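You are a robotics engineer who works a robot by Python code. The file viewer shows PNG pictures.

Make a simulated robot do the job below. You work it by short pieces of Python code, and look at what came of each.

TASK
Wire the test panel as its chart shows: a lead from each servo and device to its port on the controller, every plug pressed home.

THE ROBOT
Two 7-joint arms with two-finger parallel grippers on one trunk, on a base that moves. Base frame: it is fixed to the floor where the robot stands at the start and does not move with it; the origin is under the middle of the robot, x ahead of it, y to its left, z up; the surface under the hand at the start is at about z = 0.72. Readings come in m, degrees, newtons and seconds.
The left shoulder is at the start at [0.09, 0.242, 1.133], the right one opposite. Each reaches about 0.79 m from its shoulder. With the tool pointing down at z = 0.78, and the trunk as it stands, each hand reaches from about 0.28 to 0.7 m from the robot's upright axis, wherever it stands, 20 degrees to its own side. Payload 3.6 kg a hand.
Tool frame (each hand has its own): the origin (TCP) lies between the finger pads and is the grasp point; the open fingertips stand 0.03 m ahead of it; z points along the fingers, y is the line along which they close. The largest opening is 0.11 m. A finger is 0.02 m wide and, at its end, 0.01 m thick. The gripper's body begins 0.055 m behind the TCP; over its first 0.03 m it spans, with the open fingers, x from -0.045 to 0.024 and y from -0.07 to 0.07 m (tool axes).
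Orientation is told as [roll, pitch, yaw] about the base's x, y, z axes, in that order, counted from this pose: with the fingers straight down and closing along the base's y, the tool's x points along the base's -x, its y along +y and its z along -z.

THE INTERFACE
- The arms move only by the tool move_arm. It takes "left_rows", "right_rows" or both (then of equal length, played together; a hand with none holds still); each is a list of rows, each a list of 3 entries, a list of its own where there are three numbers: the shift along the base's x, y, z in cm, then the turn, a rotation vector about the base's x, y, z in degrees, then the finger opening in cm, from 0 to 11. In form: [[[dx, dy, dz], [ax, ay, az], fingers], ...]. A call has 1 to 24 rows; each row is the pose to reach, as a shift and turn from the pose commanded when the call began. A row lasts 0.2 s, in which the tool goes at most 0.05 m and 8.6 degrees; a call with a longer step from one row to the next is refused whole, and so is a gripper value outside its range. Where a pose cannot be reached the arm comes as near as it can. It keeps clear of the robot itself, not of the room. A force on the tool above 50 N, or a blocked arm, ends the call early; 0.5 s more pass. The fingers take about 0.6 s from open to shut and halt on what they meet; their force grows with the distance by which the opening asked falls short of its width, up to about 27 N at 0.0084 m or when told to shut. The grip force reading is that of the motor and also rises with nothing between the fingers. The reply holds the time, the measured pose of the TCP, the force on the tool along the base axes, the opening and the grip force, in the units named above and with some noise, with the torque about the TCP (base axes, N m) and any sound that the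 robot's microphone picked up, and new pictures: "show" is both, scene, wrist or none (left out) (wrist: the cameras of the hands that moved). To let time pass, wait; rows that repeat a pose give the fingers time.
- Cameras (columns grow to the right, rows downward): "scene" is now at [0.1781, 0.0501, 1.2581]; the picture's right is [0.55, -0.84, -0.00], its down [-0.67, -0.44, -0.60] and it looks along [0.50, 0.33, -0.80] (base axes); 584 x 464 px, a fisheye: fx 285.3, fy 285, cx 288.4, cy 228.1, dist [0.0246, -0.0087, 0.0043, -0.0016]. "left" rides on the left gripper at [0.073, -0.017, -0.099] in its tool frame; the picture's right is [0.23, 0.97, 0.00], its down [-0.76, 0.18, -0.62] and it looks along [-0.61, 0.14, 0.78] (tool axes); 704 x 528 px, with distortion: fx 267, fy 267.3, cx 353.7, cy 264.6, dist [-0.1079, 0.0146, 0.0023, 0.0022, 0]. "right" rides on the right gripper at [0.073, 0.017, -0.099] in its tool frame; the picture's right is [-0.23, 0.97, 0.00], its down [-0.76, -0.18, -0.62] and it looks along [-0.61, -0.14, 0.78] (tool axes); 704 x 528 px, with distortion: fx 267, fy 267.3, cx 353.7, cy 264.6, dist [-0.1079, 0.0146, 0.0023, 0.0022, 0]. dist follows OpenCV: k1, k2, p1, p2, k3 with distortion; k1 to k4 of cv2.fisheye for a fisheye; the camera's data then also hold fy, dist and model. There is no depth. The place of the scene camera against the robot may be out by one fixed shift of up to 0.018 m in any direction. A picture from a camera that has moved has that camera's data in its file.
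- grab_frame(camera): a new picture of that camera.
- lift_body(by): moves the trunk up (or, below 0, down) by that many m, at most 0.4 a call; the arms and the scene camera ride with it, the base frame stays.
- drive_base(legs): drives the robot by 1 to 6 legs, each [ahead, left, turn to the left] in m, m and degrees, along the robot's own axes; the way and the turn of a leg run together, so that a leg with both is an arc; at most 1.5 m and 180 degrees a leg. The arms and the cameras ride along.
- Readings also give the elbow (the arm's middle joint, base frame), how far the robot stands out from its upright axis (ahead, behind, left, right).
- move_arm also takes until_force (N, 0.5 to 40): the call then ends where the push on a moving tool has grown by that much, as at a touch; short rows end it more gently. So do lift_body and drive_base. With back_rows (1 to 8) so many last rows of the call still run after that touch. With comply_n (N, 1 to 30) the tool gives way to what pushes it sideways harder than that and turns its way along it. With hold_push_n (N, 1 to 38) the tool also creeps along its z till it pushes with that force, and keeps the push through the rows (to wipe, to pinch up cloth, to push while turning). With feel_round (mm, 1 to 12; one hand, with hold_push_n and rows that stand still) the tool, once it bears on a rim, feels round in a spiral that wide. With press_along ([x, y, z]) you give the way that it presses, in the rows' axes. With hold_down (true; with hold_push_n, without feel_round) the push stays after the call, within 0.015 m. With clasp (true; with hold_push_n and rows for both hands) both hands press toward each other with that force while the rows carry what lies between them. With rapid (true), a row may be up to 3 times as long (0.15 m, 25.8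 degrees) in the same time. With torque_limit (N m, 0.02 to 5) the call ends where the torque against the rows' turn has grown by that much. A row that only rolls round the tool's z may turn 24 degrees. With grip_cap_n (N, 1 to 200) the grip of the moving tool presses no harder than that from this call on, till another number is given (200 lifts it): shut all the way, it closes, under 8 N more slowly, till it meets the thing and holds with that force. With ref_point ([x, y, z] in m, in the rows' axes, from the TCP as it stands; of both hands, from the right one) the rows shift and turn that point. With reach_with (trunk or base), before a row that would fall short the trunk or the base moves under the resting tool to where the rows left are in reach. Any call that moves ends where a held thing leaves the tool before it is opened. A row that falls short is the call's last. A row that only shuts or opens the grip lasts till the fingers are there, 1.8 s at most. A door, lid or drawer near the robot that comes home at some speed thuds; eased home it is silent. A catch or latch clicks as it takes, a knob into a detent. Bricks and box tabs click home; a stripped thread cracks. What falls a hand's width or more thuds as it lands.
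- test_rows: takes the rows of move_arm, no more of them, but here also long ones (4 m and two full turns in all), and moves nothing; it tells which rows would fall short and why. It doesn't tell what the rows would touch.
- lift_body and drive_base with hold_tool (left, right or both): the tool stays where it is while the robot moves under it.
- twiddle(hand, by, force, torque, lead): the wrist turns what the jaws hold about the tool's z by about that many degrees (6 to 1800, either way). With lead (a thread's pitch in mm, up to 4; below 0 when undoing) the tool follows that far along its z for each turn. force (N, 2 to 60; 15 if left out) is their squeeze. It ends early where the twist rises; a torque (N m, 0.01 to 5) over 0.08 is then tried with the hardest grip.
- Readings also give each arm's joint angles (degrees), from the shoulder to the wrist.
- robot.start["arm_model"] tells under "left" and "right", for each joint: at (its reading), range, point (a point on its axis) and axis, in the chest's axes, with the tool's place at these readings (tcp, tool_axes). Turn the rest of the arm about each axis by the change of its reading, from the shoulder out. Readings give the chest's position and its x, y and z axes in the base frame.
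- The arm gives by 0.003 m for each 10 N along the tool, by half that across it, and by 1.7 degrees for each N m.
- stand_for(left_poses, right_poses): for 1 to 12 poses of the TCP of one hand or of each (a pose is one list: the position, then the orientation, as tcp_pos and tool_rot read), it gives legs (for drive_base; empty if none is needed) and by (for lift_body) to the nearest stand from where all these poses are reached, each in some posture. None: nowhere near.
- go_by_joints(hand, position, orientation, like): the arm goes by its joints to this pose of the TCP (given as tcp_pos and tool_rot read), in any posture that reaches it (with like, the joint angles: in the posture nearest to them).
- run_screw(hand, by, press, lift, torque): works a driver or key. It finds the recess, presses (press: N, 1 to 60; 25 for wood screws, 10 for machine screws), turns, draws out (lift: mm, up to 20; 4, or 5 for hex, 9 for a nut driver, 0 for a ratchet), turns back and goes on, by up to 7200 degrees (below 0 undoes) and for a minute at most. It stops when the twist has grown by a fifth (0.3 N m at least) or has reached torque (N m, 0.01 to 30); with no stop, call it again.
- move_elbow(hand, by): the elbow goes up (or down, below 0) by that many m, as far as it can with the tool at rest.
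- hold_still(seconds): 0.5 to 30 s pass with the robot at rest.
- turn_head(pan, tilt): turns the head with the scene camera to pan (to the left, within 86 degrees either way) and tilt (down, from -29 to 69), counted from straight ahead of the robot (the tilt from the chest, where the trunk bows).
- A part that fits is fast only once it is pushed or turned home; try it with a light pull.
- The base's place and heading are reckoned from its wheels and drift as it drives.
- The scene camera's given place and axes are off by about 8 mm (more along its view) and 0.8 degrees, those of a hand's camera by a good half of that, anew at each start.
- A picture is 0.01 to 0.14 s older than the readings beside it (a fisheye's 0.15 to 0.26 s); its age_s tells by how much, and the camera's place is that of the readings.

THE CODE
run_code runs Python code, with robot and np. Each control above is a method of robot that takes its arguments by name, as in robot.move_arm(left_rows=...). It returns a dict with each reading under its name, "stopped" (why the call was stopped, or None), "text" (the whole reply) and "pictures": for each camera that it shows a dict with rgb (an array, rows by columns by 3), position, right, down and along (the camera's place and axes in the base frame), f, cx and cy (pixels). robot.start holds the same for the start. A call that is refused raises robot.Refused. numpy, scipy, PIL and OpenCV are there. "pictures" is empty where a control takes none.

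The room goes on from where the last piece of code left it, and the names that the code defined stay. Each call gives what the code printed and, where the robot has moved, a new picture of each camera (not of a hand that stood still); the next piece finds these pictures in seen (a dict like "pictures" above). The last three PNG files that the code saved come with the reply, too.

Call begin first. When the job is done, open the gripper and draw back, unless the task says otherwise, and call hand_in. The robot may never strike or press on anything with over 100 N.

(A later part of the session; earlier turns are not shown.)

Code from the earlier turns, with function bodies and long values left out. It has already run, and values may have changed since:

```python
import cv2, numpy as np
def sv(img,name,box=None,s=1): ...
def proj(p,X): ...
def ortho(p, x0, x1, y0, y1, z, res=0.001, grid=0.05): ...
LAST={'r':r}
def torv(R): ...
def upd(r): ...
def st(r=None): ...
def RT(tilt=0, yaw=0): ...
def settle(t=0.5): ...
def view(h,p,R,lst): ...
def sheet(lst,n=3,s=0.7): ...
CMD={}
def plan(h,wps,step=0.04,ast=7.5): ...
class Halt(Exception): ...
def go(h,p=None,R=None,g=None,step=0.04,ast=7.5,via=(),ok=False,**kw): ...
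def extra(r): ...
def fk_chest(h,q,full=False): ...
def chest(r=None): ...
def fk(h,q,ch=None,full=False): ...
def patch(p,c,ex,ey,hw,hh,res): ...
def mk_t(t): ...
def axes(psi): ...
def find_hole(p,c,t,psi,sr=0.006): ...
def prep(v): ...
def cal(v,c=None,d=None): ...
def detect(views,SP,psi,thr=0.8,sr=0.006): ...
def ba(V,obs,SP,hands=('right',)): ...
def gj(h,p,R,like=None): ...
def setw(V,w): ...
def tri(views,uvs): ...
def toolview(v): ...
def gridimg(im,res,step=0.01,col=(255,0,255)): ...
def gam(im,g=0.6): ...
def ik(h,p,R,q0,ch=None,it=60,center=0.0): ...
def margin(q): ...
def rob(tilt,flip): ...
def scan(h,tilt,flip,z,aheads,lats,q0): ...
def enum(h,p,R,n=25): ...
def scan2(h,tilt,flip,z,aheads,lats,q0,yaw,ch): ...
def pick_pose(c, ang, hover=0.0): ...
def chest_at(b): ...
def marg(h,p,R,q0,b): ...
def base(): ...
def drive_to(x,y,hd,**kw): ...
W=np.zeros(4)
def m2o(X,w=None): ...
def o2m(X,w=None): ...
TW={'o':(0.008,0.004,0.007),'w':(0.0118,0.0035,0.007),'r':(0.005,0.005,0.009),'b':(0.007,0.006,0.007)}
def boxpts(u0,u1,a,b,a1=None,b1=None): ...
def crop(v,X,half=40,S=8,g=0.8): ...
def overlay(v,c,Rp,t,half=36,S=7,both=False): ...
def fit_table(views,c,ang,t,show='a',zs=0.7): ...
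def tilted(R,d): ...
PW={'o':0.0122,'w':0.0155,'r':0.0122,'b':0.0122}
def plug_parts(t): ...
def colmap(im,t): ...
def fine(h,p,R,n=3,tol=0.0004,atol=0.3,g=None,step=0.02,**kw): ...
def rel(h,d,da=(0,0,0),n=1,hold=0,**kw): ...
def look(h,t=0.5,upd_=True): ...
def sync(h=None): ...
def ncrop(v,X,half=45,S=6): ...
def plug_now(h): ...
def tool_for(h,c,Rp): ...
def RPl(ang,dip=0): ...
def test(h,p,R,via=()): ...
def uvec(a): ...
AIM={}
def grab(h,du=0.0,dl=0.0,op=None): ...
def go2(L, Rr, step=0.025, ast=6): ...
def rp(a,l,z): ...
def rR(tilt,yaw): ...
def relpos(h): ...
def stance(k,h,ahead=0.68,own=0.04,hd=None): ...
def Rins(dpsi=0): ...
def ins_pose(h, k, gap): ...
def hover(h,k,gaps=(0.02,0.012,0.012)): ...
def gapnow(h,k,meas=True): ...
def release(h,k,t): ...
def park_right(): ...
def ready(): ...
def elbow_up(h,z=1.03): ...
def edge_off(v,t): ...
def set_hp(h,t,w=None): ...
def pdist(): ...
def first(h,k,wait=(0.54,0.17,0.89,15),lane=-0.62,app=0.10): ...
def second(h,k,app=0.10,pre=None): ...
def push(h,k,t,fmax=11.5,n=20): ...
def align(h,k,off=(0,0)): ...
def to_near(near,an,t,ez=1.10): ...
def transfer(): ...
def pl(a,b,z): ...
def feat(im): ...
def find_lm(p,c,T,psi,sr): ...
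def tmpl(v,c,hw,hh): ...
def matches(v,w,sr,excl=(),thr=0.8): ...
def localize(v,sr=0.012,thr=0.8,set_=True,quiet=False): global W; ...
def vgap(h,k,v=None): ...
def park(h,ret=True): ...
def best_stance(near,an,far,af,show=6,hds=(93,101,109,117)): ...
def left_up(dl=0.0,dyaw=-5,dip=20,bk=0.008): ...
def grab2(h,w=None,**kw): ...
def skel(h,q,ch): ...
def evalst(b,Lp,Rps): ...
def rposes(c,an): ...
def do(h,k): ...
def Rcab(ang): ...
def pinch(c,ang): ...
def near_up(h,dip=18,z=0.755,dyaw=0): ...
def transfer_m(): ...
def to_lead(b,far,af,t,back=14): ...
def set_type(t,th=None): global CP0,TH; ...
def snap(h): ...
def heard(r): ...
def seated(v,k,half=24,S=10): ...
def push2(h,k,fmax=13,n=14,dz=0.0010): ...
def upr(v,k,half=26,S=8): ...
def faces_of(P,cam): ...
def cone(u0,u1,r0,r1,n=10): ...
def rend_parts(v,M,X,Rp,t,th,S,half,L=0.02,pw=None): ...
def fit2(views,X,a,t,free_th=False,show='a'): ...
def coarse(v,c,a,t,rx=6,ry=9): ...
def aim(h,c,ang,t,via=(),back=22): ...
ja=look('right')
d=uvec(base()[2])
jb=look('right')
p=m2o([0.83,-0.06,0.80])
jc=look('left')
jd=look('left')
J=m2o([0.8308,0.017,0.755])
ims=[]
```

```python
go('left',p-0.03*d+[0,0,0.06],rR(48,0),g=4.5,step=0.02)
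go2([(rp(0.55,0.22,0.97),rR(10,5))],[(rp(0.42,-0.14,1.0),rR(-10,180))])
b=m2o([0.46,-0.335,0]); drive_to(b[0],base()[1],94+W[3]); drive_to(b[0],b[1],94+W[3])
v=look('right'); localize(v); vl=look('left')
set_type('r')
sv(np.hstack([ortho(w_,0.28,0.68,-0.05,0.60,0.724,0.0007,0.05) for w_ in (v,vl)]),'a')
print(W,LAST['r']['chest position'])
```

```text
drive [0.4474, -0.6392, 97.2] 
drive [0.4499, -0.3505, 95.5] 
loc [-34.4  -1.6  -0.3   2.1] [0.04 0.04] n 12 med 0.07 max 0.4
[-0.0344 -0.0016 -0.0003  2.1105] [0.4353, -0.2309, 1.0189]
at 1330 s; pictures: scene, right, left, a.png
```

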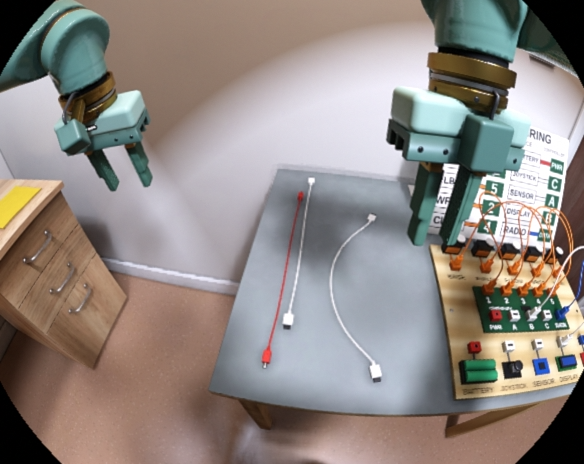

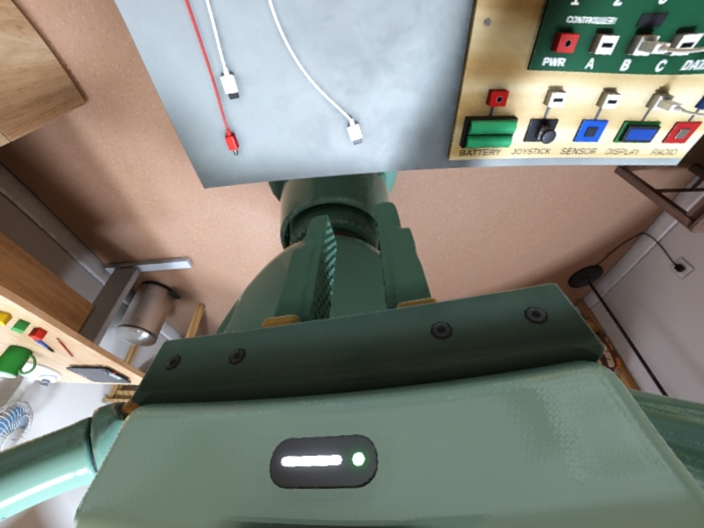

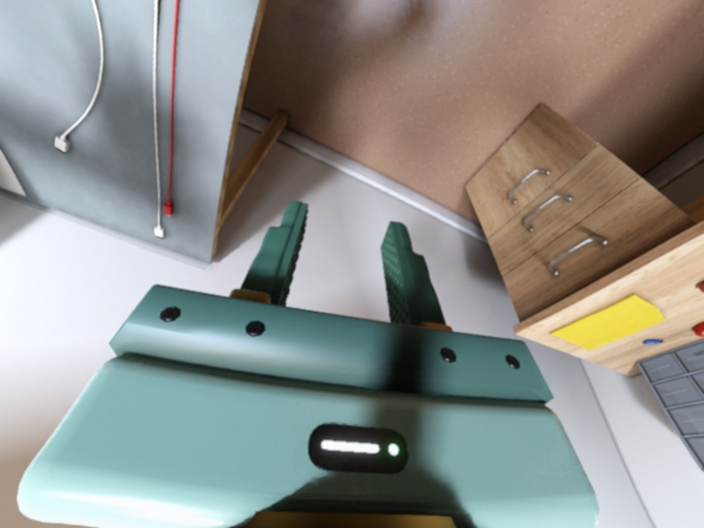

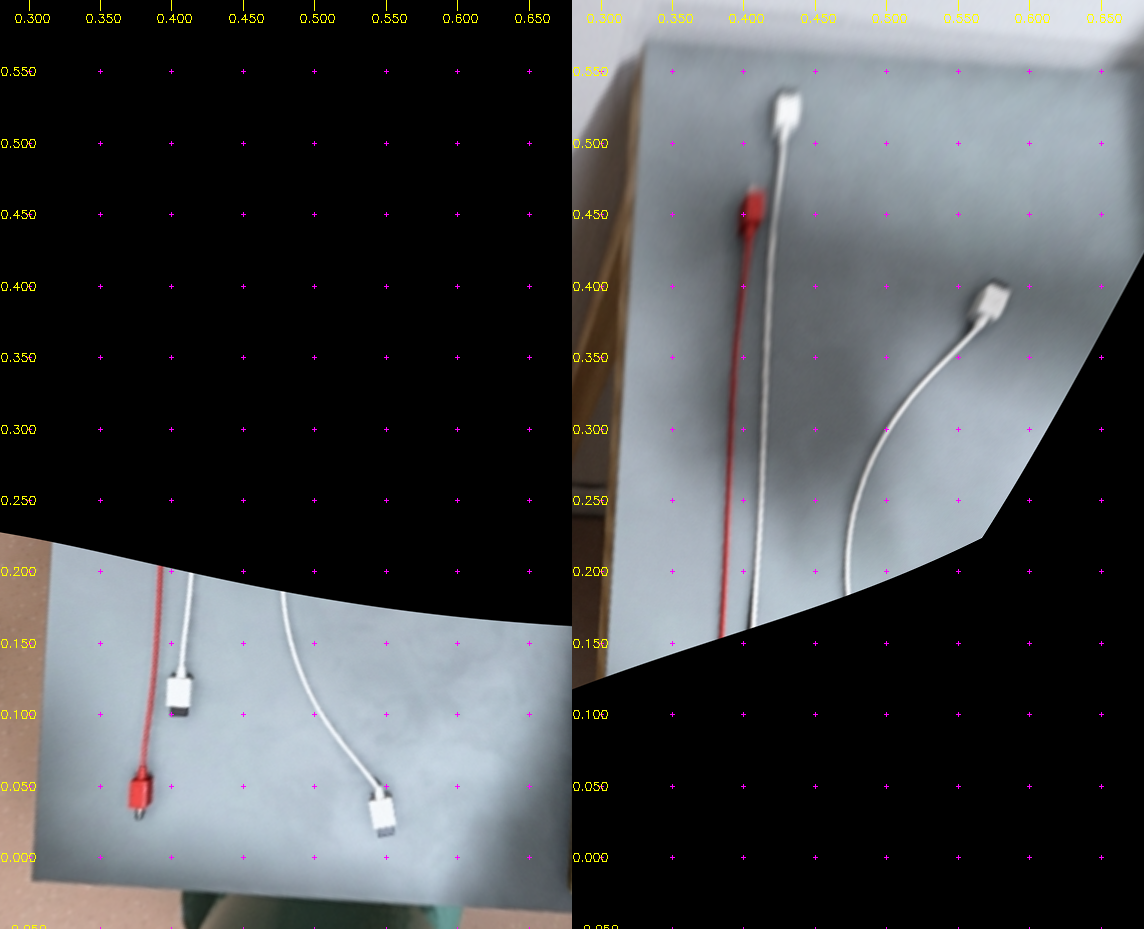

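```python
to_near(o2m([0.378,0.046,0.72])[:2],-94.5-W[3],'r',ez=1.0)
X,a,_,vs=AIM['right']
fit2(vs,X,a,'r',True,show=None)
```

```text
plug [0.3787 0.045  0.7245] ang -93.9 score 0.941
plug [0.3789 0.0447 0.7246] ang -94.0 score 0.857
[102.5, 7.7, -101.7, 79.3, -79.4, 104.0, 42.2]
fit2 [0.3791 0.0453 0.7248] ang -93.8 th 0.0090 res 0.190 [0.1732 0.5847 0.3083 0.0804]
[0.6571, 0.1228, 0.968]
fit2 [0.3793 0.0462 0.7254] ang -93.8 th 0.0108 res 0.168 [ 0.2073  0.9816  0.0128 -0.0124  1.7896]
at 1336 s; pictures: scene, right, a.png
```

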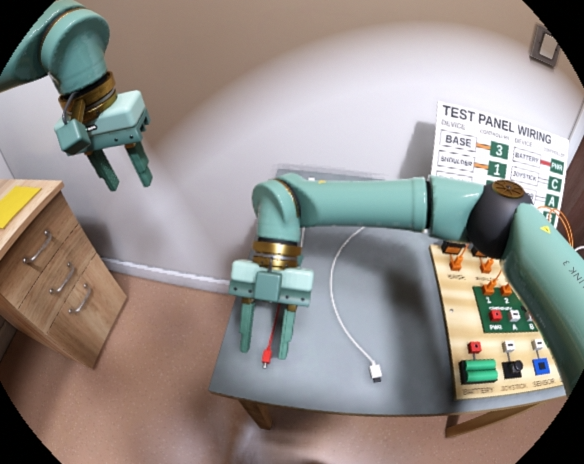

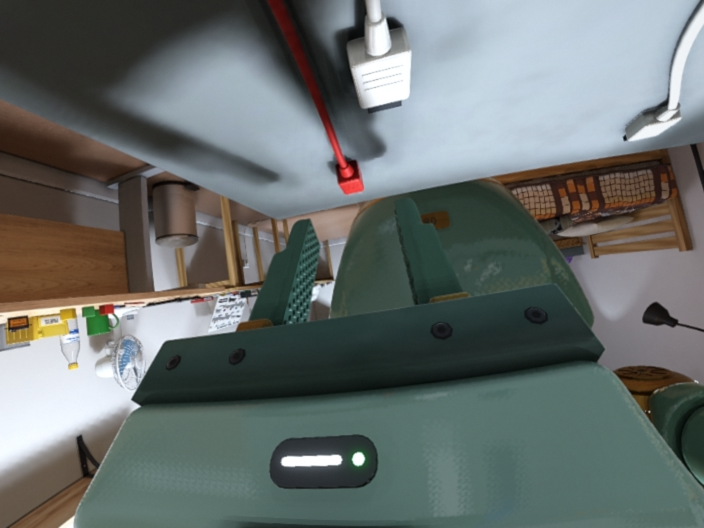

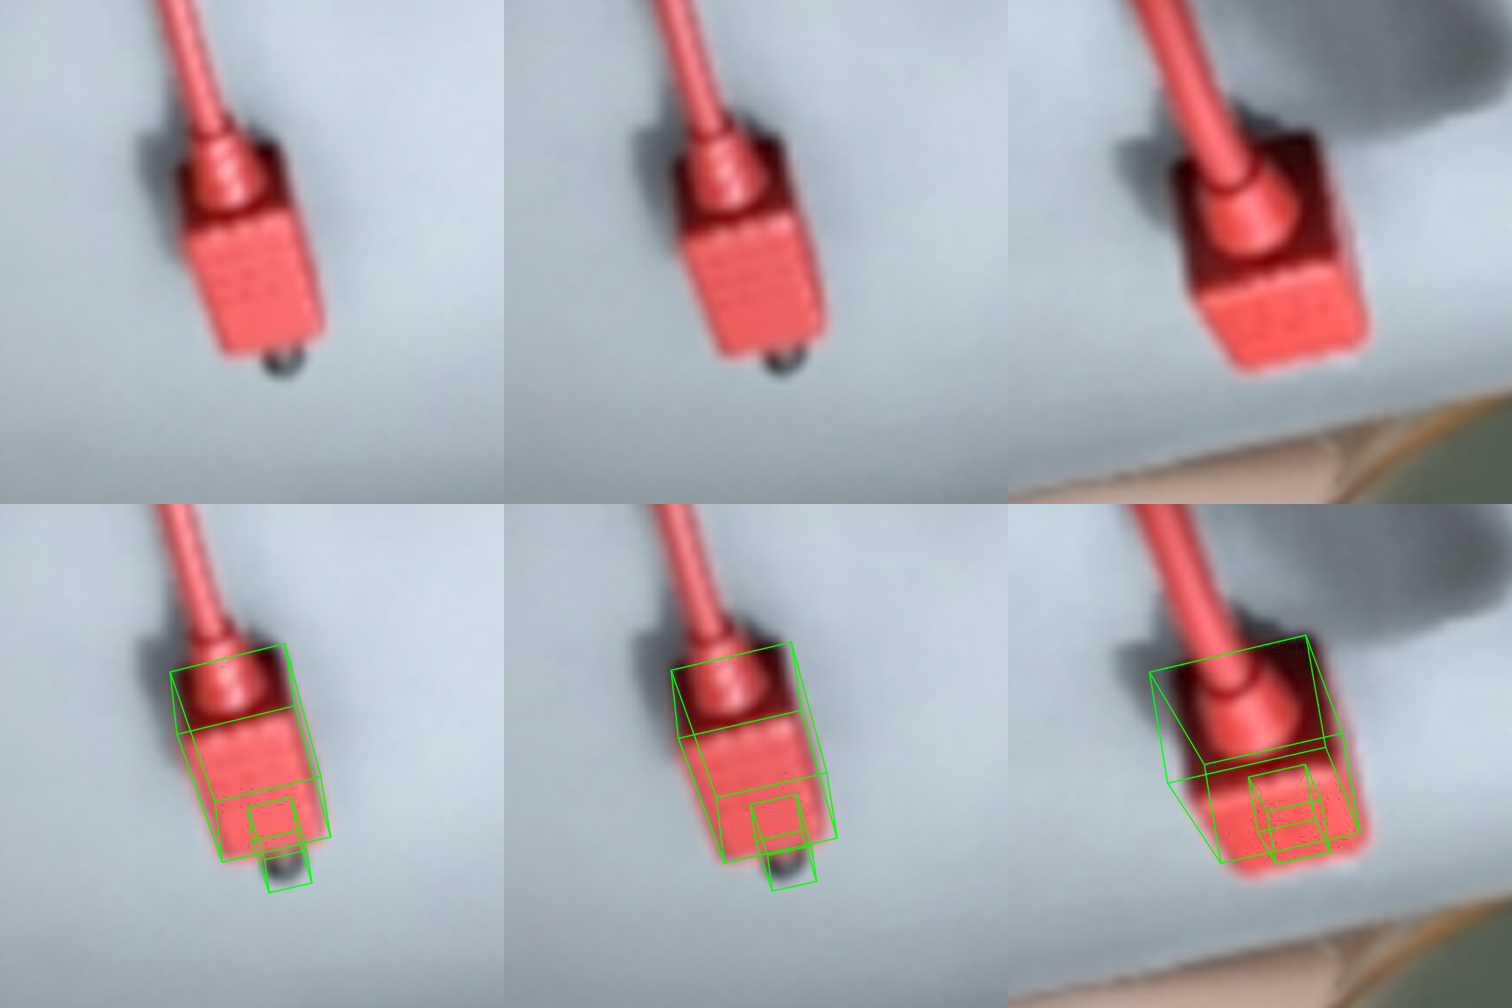

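```python
set_type('r',0.0106)
for pw in (0.0102,0.0110,0.0118):
    PW['r']=pw; fit2(vs,X,a,'r',True,show=None)
PW['r']=0.011; TW['r']=(0.0055,0.0055,0.008)
X,a=fit2(vs,X,a,'r',show='c'); AIM['right']=(X,a,'r',vs)
grab2('right',du=0.0005)
```

```text
fit2 [0.3793 0.0464 0.7255] ang -93.4 th 0.0108 res 0.162 [0.2358 1.1029 0.1211 0.129  0.2113]
fit2 [0.3792 0.0462 0.7254] ang -93.7 th 0.0108 res 0.155 [0.1705 0.982  0.0208 0.0391 0.1709]
fit2 [0.3793 0.0462 0.7254] ang -93.7 th 0.0108 res 0.161 [ 0.1979  0.9639 -0.001   0.0293  0.166 ]
fit2 [0.3792 0.0461 0.7254] ang -93.6 th 0.0106 res 0.154 [0.1852 0.8844 0.0833 0.0657]
STOPPED: stopped in row 6 (right hand): the force on the tool changed by as much as was asked; the commanded pose now lies on the row's line, as far along as the tool got
touch dz 1.0 mm [-0.31, -0.27, 0.76]
gap 0.0109 27.3 [0.0, -0.2, 0.2]
[-0.55  0.3  -0.45  0.4 ]
hp right [np.float64(-0.45), np.float64(0.4)] -0.07500000000000001
at 1344 s; pictures: scene, right, c.png, b.png
```

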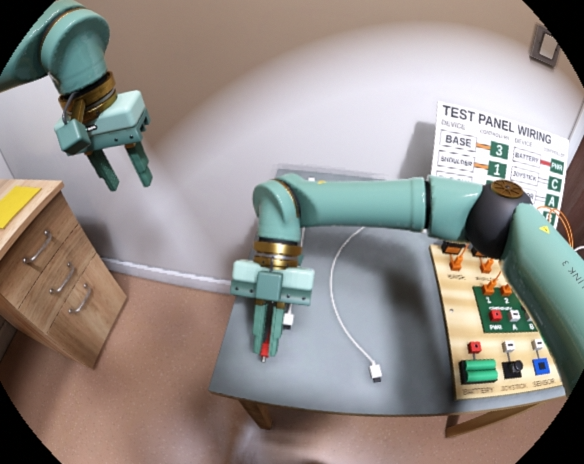

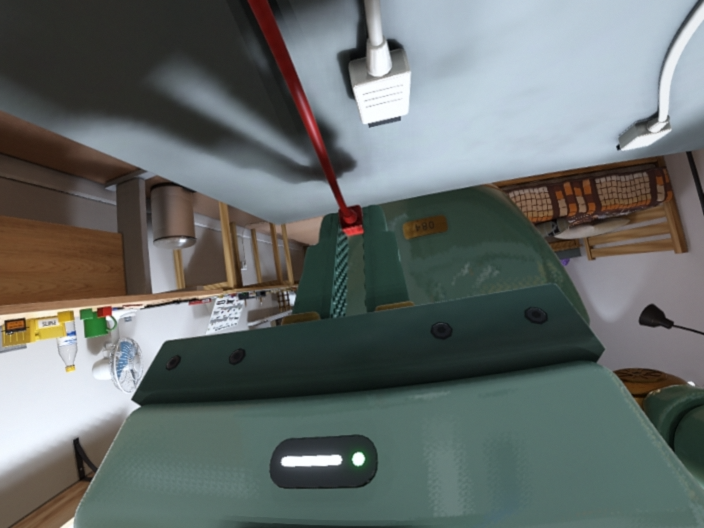

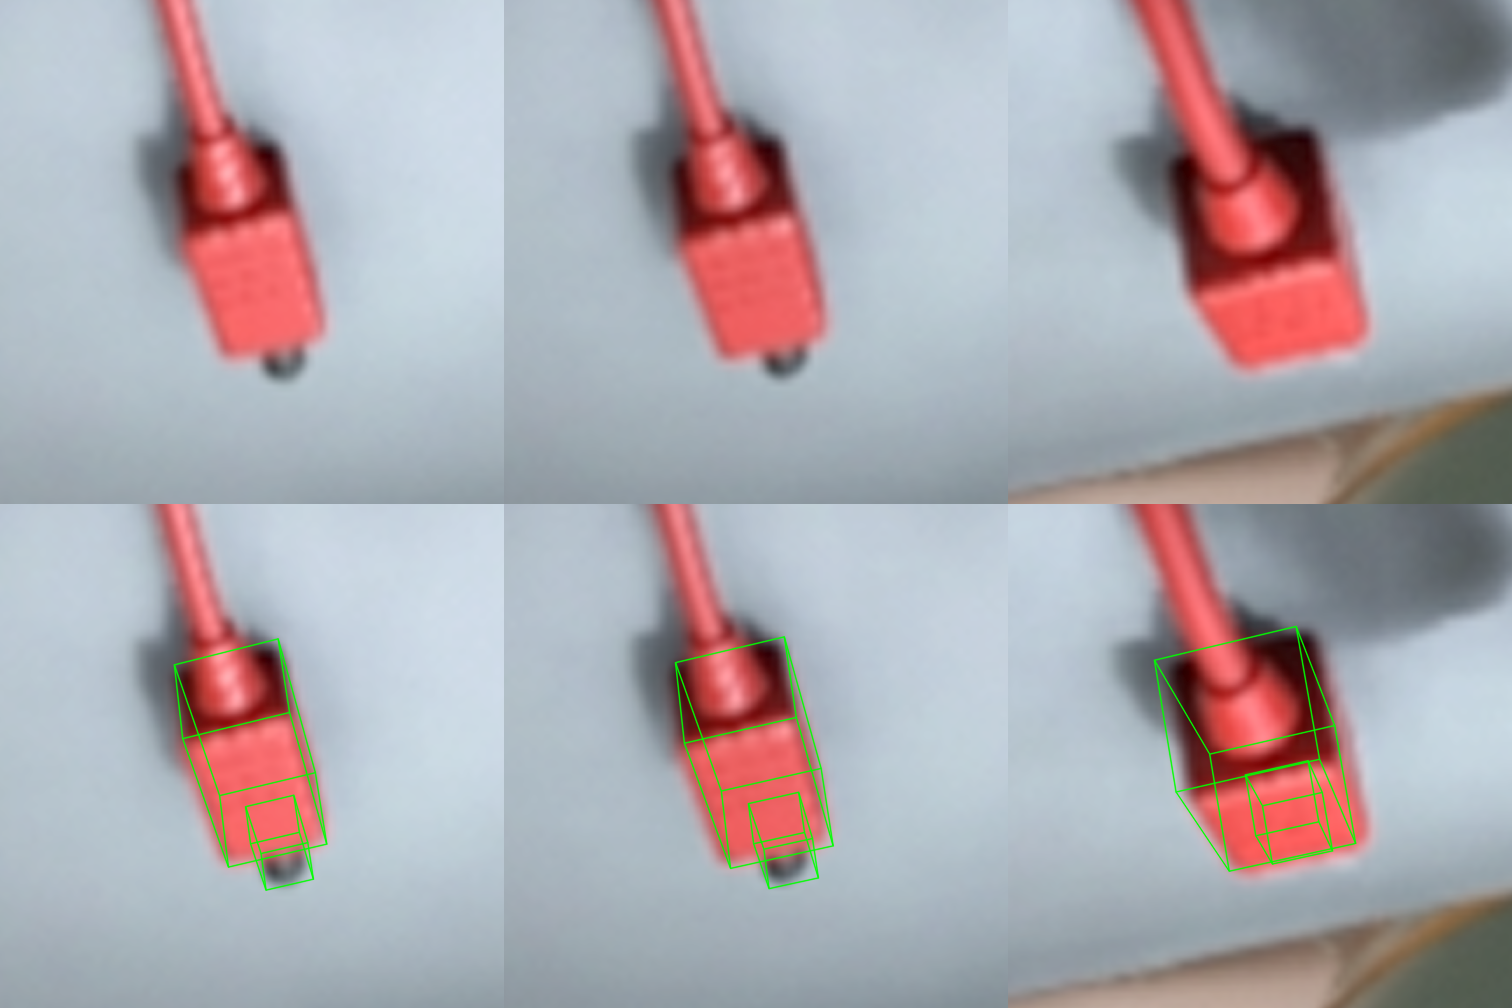

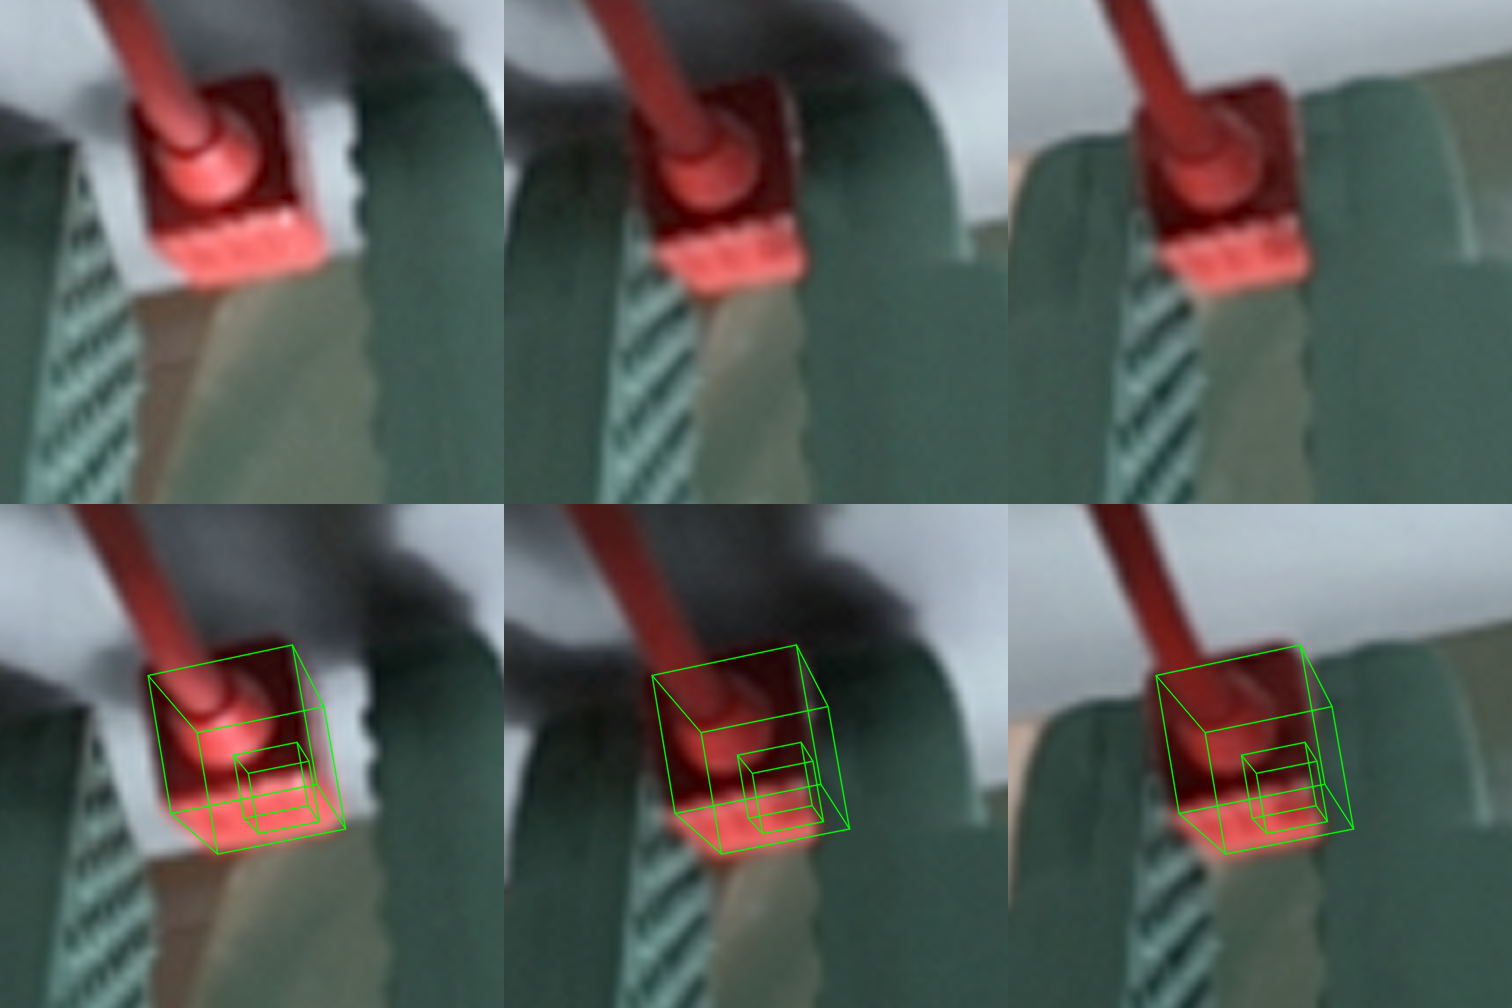

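```python
near_up('right',10,0.752,-3)
r=upd(robot.drive_base(legs=[[-0.04,0.063,0],[-0.165,0.0,0]])); print(extra(r)); settle(); sync()
c=plug_now('right')[0]; print(c,base(),relpos('right'))
go('right',*tool_for('right',[c[0],c[1]+0.003,0.75],RPl(-92,28)),step=0.01,ast=4)
go('left',rp(0.60,0.17,0.95),rR(15,0),g=4.5)
v=look('left'); localize(v)
sv(ortho(v,0.25,0.55,-0.05,0.45,0.724,0.0007,0.05),'a')
```

```text
[ 0.335  -0.1666  0.7524] [ 0.4082 -0.5662 96.    ] [0.4204 0.027  0.7773]
no landmarks
at 1351 s; pictures: scene, right, left, a.png
```

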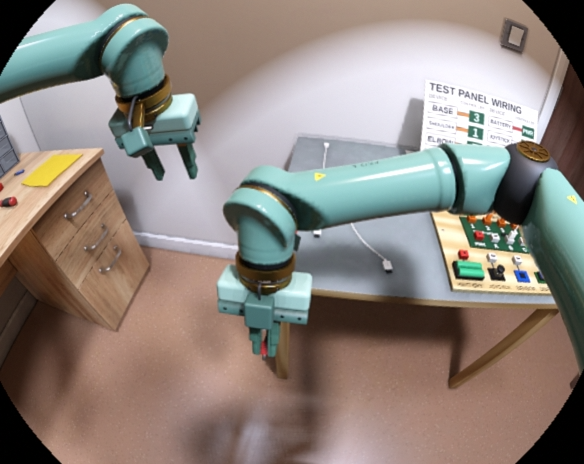

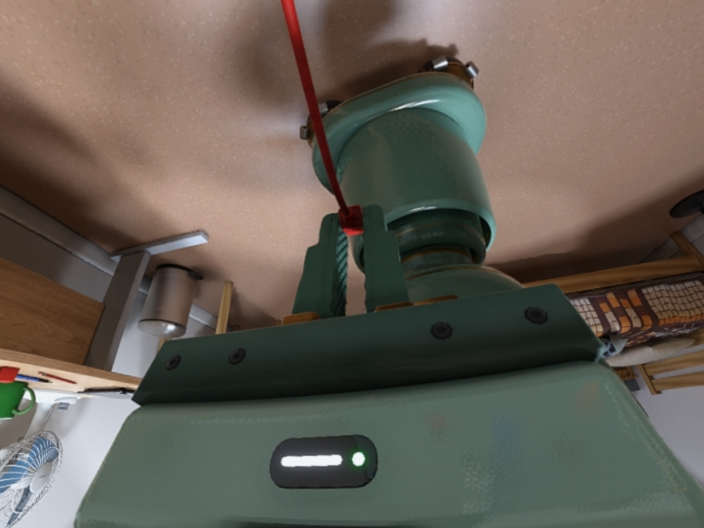

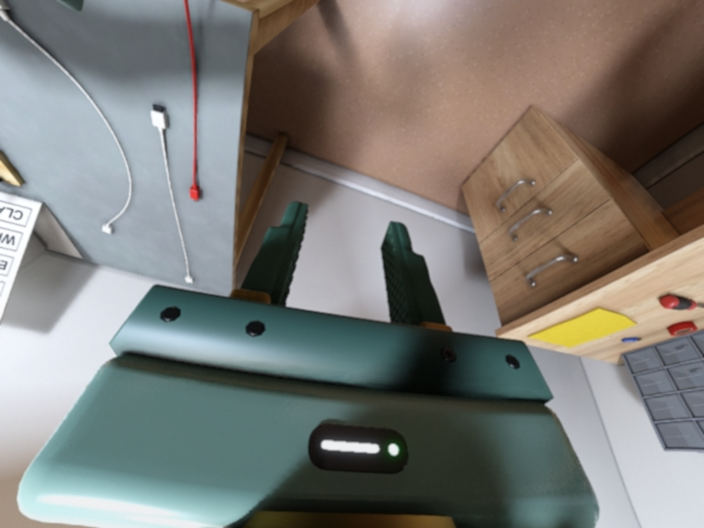

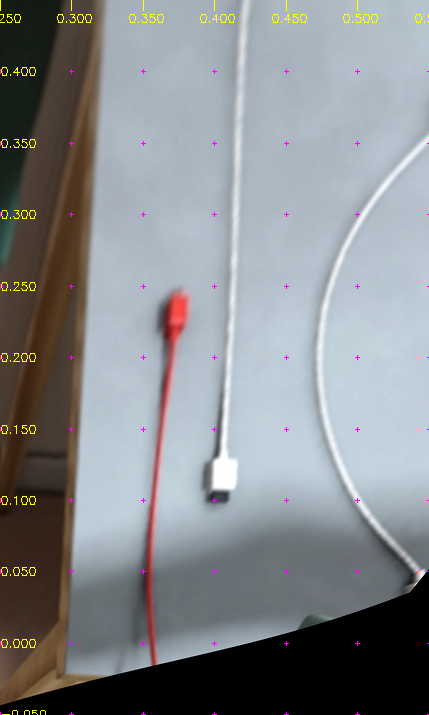

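```python
def restance(h,far,hd):
    b=base(); drive_to(b[0],b[1],hd,hold_tool=h)
    tb=np.array(far)-0.745*uvec(hd)[:2]
    drive_to(tb[0],tb[1],hd,hold_tool=h)
    print(relpos(h),LAST['r'][h+'_joint angles'],plug_now(h)[0])
restance('right',(0.3745,0.231),91.0)
X,a=aim('left',np.array([0.3745,0.231]),81.0,'r',via=[(rp(0.68,0.05,0.91),rR(25,-3))],back=14)
```

```text
drive [0.4026, -0.5663, 90.7] 
drive [0.3881, -0.5083, 91.6] 
[0.3532 0.0427 0.7791] [111.5, 4.2, -101.9, 106.5, -97.1, 87.6, 75.0] [ 0.3348 -0.1637  0.7504]
plug [0.3699 0.2273 0.7253] ang 84.5 score 0.962
plug [0.371  0.2281 0.7253] ang 85.0 score 0.854
[116.2, 5.9, -122.4, 78.0, -148.5, 57.7, -100.3]
fit2 [0.3714 0.2285 0.7254] ang 83.3 th 0.0106 res 0.132 [ 0.3517  0.4408  0.0537 -0.5689]
at 1360 s; pictures: scene, left, a.png
```

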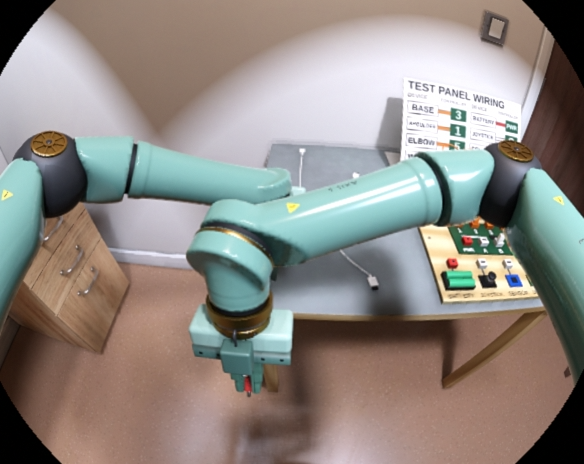

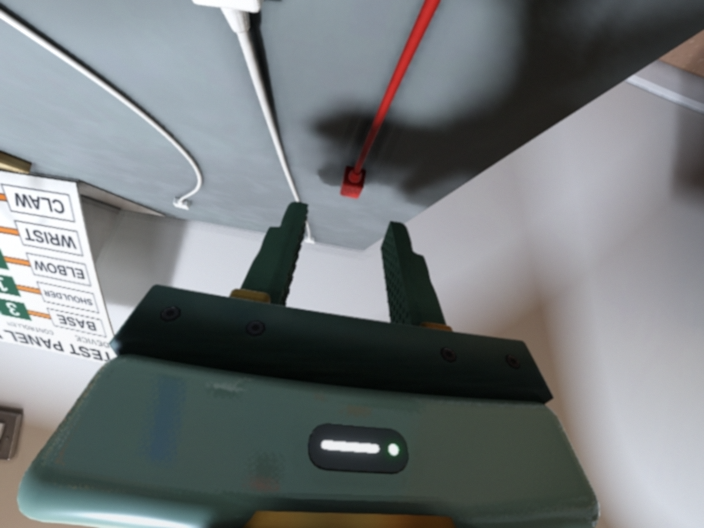

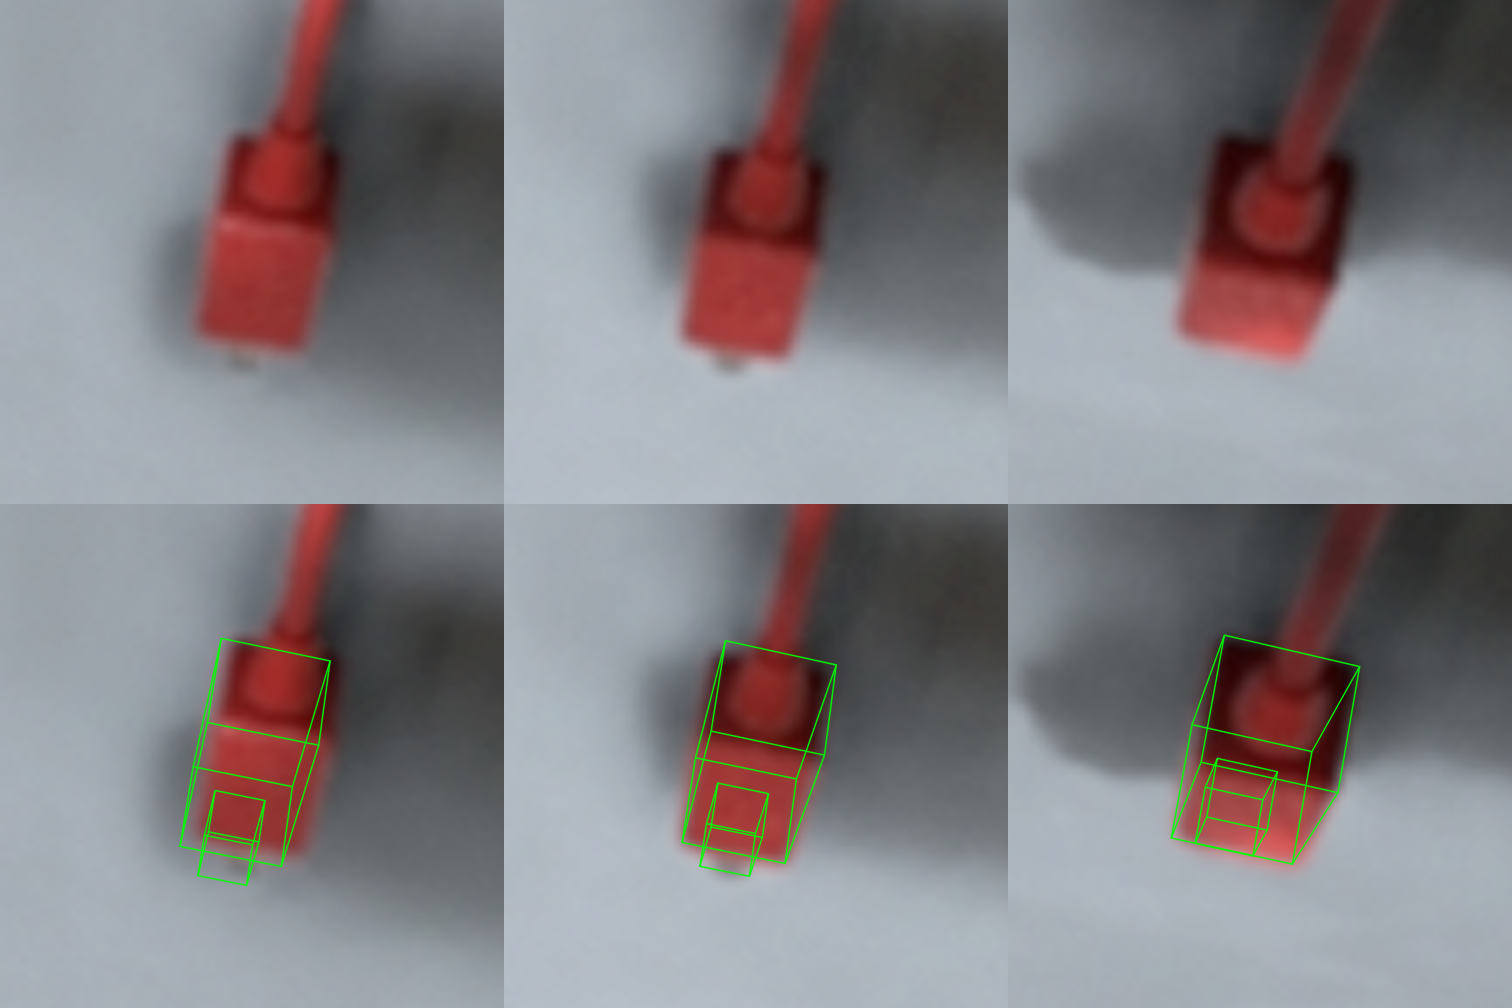

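```python
AIM['left']=(X,84.8,'r',AIM['left'][3])
grab2('left',du=-0.0005)
```

```text
STOPPED: stopped in row 9 (left hand): the force on the tool changed by as much as was asked; the commanded pose now lies on the row's line, as far along as the tool got
touch dz 1.0 mm [-0.13, 0.2, 0.16]
gap 0.011 27.3 [0.6, 1.3, 1.4]
[ 0.5   0.6   0.55 -0.3 ]
hp left [np.float64(0.55), np.float64(-0.3)] 0.525
at 1369 s; pictures: scene, left, b.png
```

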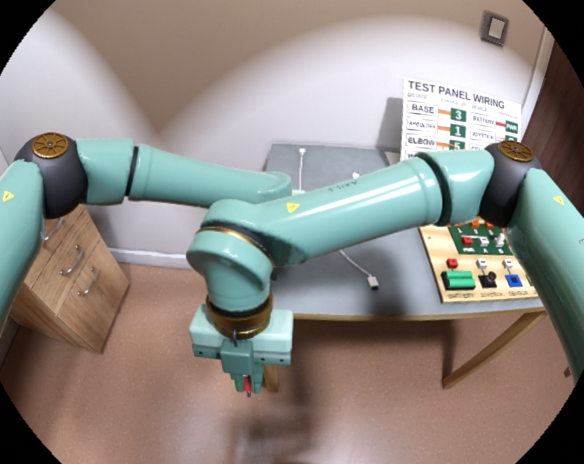

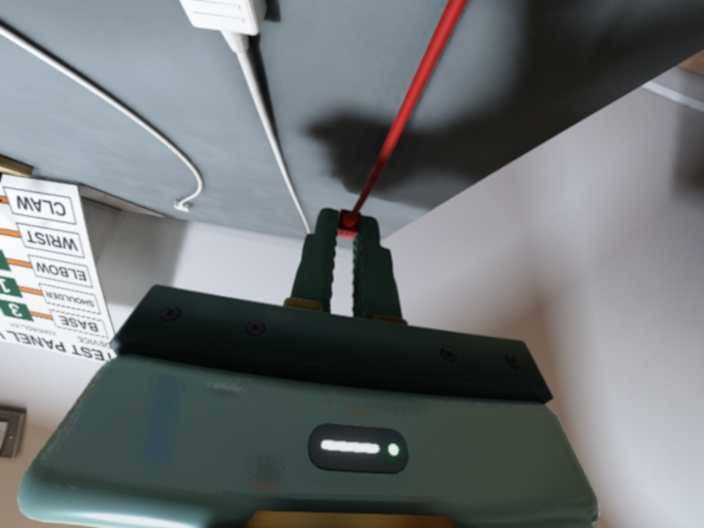

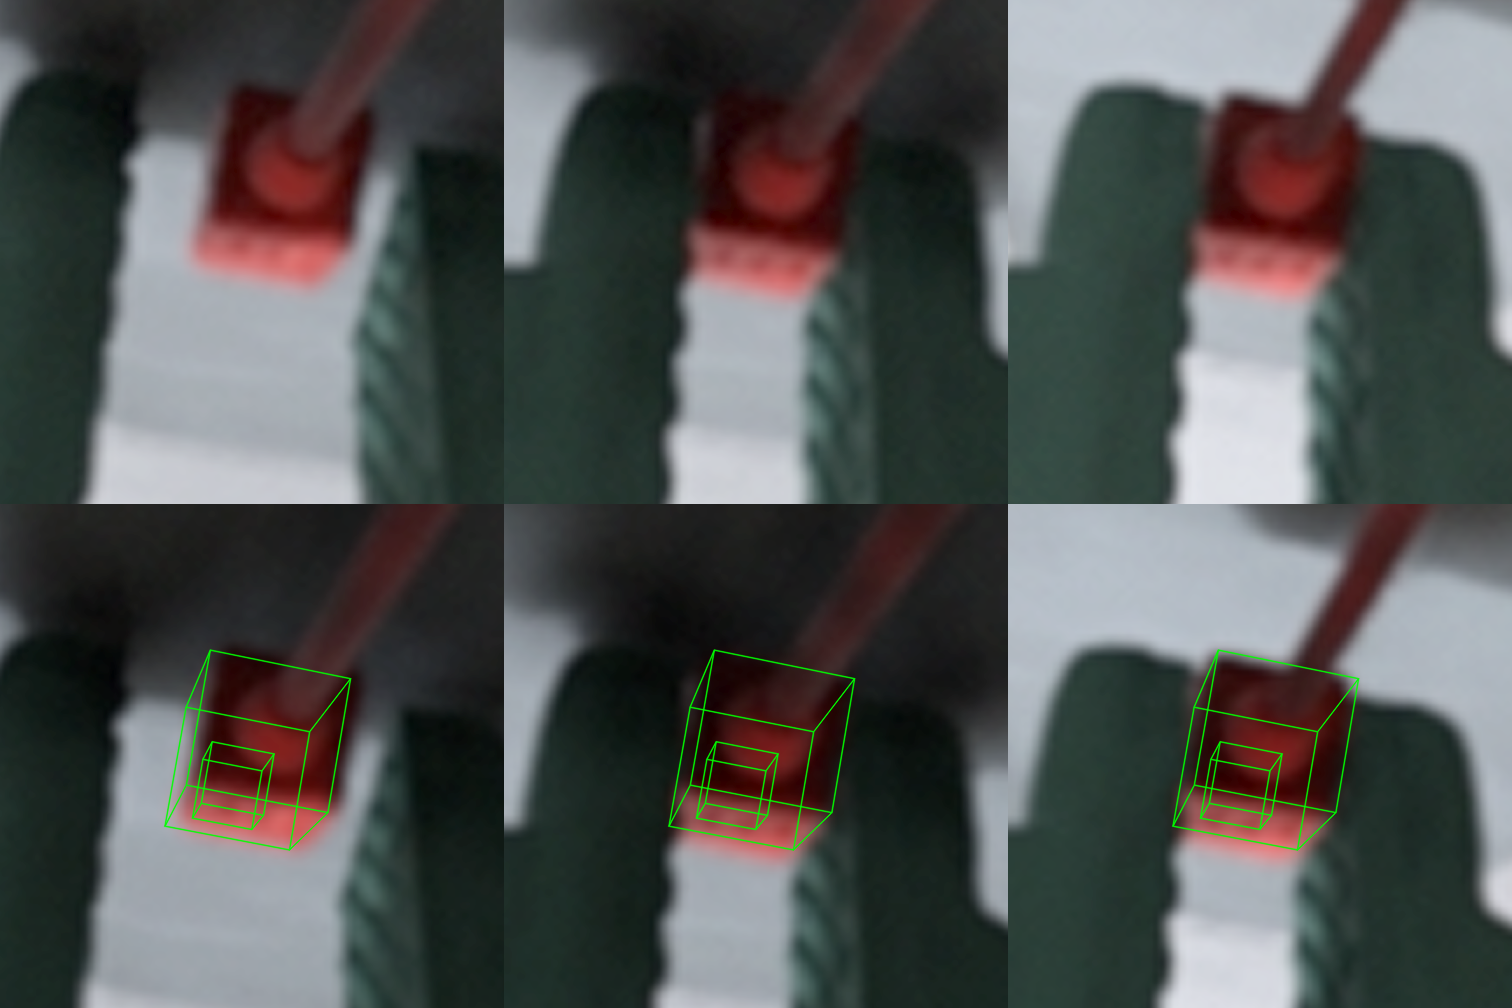

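```python
set_hp('left','r',0.55); set_hp('right','r',0.0)
def transfer_s():
    al=relpos('left'); ar=relpos('right')
    go2([(rp(al[0]-0.012,al[1],al[2]+0.09),None)],[(rp(ar[0]+0.008,ar[1]-0.03,ar[2]+0.07),None)])
    b=base(); bm=o2m([b[0],b[1],0])
    r=upd(robot.drive_base(legs=[[float(min(-0.12,-(bm[1]+0.64))),0,0]])); settle(); sync()
    al=relpos('left'); ar=relpos('right')
    go2([(rp(al[0]-0.02,al[1]+0.07,al[2]+0.02),rR(30,3))],[(rp(ar[0]+0.01,ar[1]-0.03,ar[2]+0.03),rR(-12,180))])
    go2([(rp(0.66,0.12,0.90),rR(15,10))],[(rp(0.42,-0.03,0.91),rR(-10,180))])
    go2([(rp(0.60,0.14,0.91),rR(5,30))],[(rp(0.50,-0.12,0.91),rR(0,180))])
    go2([(rp(0.58,0.14,0.91),rR(0,110)),(rp(0.58,0.14,0.91),rR(0,180))],[(rp(0.54,-0.12,0.91),None),(rp(0.56,-0.12,0.91),None)])
transfer_s()
first('right','PWR',lane=-0.64)
for h in ('left','right'): print(h,edge_off(snap(h),'r'),edge_off(snap(h),'r'))
```

```text
hp left [np.float64(0.55), np.float64(-0.3)] 0.55
hp right [np.float64(-0.45), np.float64(0.4)] 0.0
drive [0.7083, -0.6474, 86.8] 
drive [0.7103, -0.5663, 86.7] 
loc [-38.7   0.4  -0.4   2.3] [0.07 0.05] n 22 med 0.05 max 0.2
loc [-39.5  -0.4   0.1   2.4] [ 0.03 -0.1 ] n 23 med 0.07 max 0.2
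loc [-38.4  -0.5   0.8   2.3] [0.16 0.11] n 20 med 0.09 max 0.4
0.2605717448043815 [118.0, 14.2, -113.4, 92.8, -149.1, 75.9, 73.1] [0.03, -0.2, 0.04]
left [np.float64(0.5), np.float64(0.75)] [np.float64(0.5), np.float64(0.8)]
right [np.float64(-1.25), np.float64(0.35)] [np.float64(-1.2), np.float64(0.35)]
at 1397 s; pictures: scene, right, left, a.png
```

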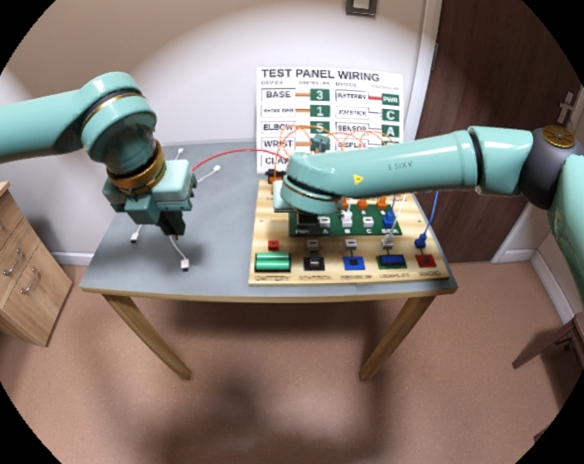

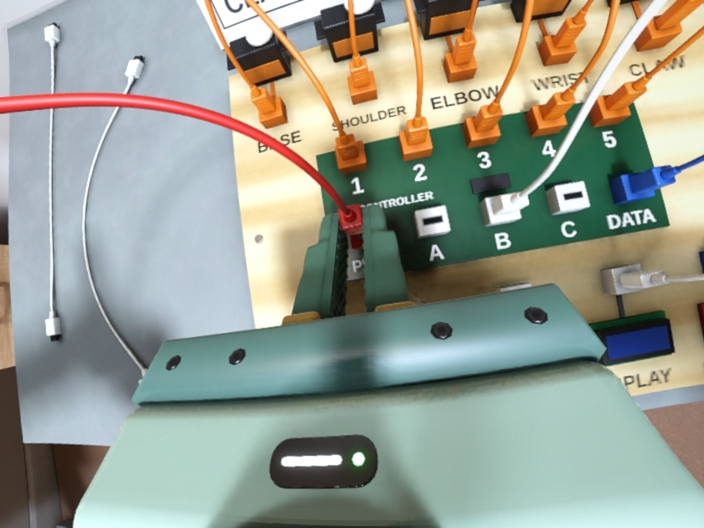

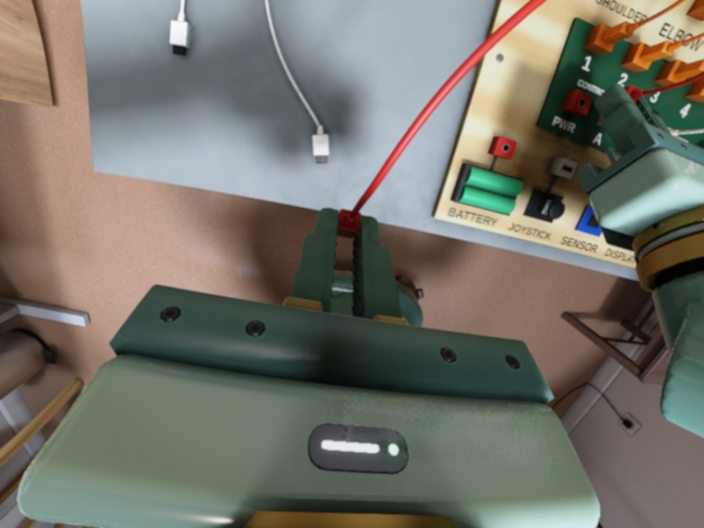

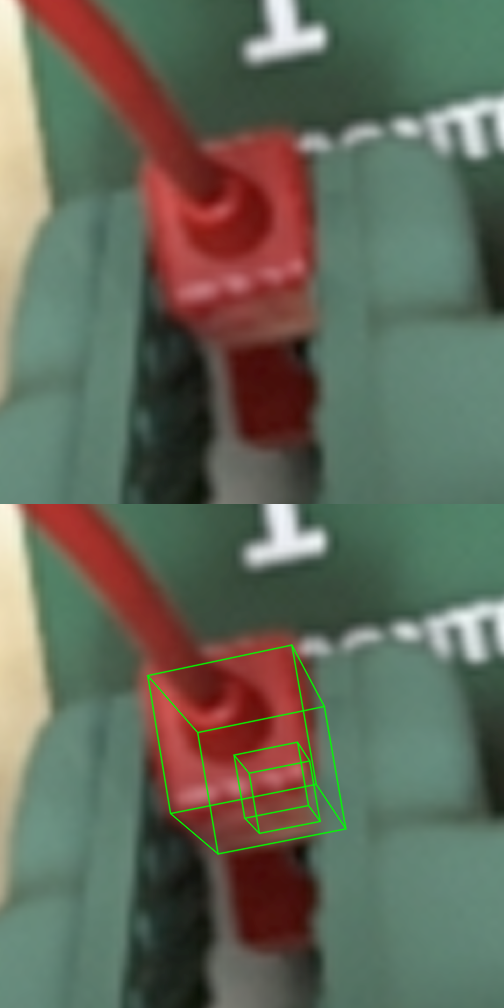

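```python
set_hp('right','r',-0.2)
align('right','PWR'); ok=push('right','PWR','r',fmax=12)
```

```text
hp right [np.float64(-0.45), np.float64(0.4)] -0.2
loc [-38.5  -0.7   0.5   2.2] [0.02 0.18] n 20 med 0.07 max 0.6
vgap [-0.3  0.6 11.4] 20
vgap [-0.6 -0.1 10.8] 20
vgap [ 0.5 -0.5 11. ] 20
vgap [ 0.3 -0.5 11. ] 20
touch [0.87 1.67 2.91] [-0.1  0.1  4.9] []
3.8N@4.6 4.4N@3.8 5.5N@3.4 8.2N@2.4 9.0N@2.0 7.0N@-0.7* 9.6N@-0.8 12.2N@-0.8
ok True ['heard: snap'] [ 2.2   1.49 12.25] [-0.  -0.  -0.8]
at 1413 s; pictures: scene, right, a.png
```

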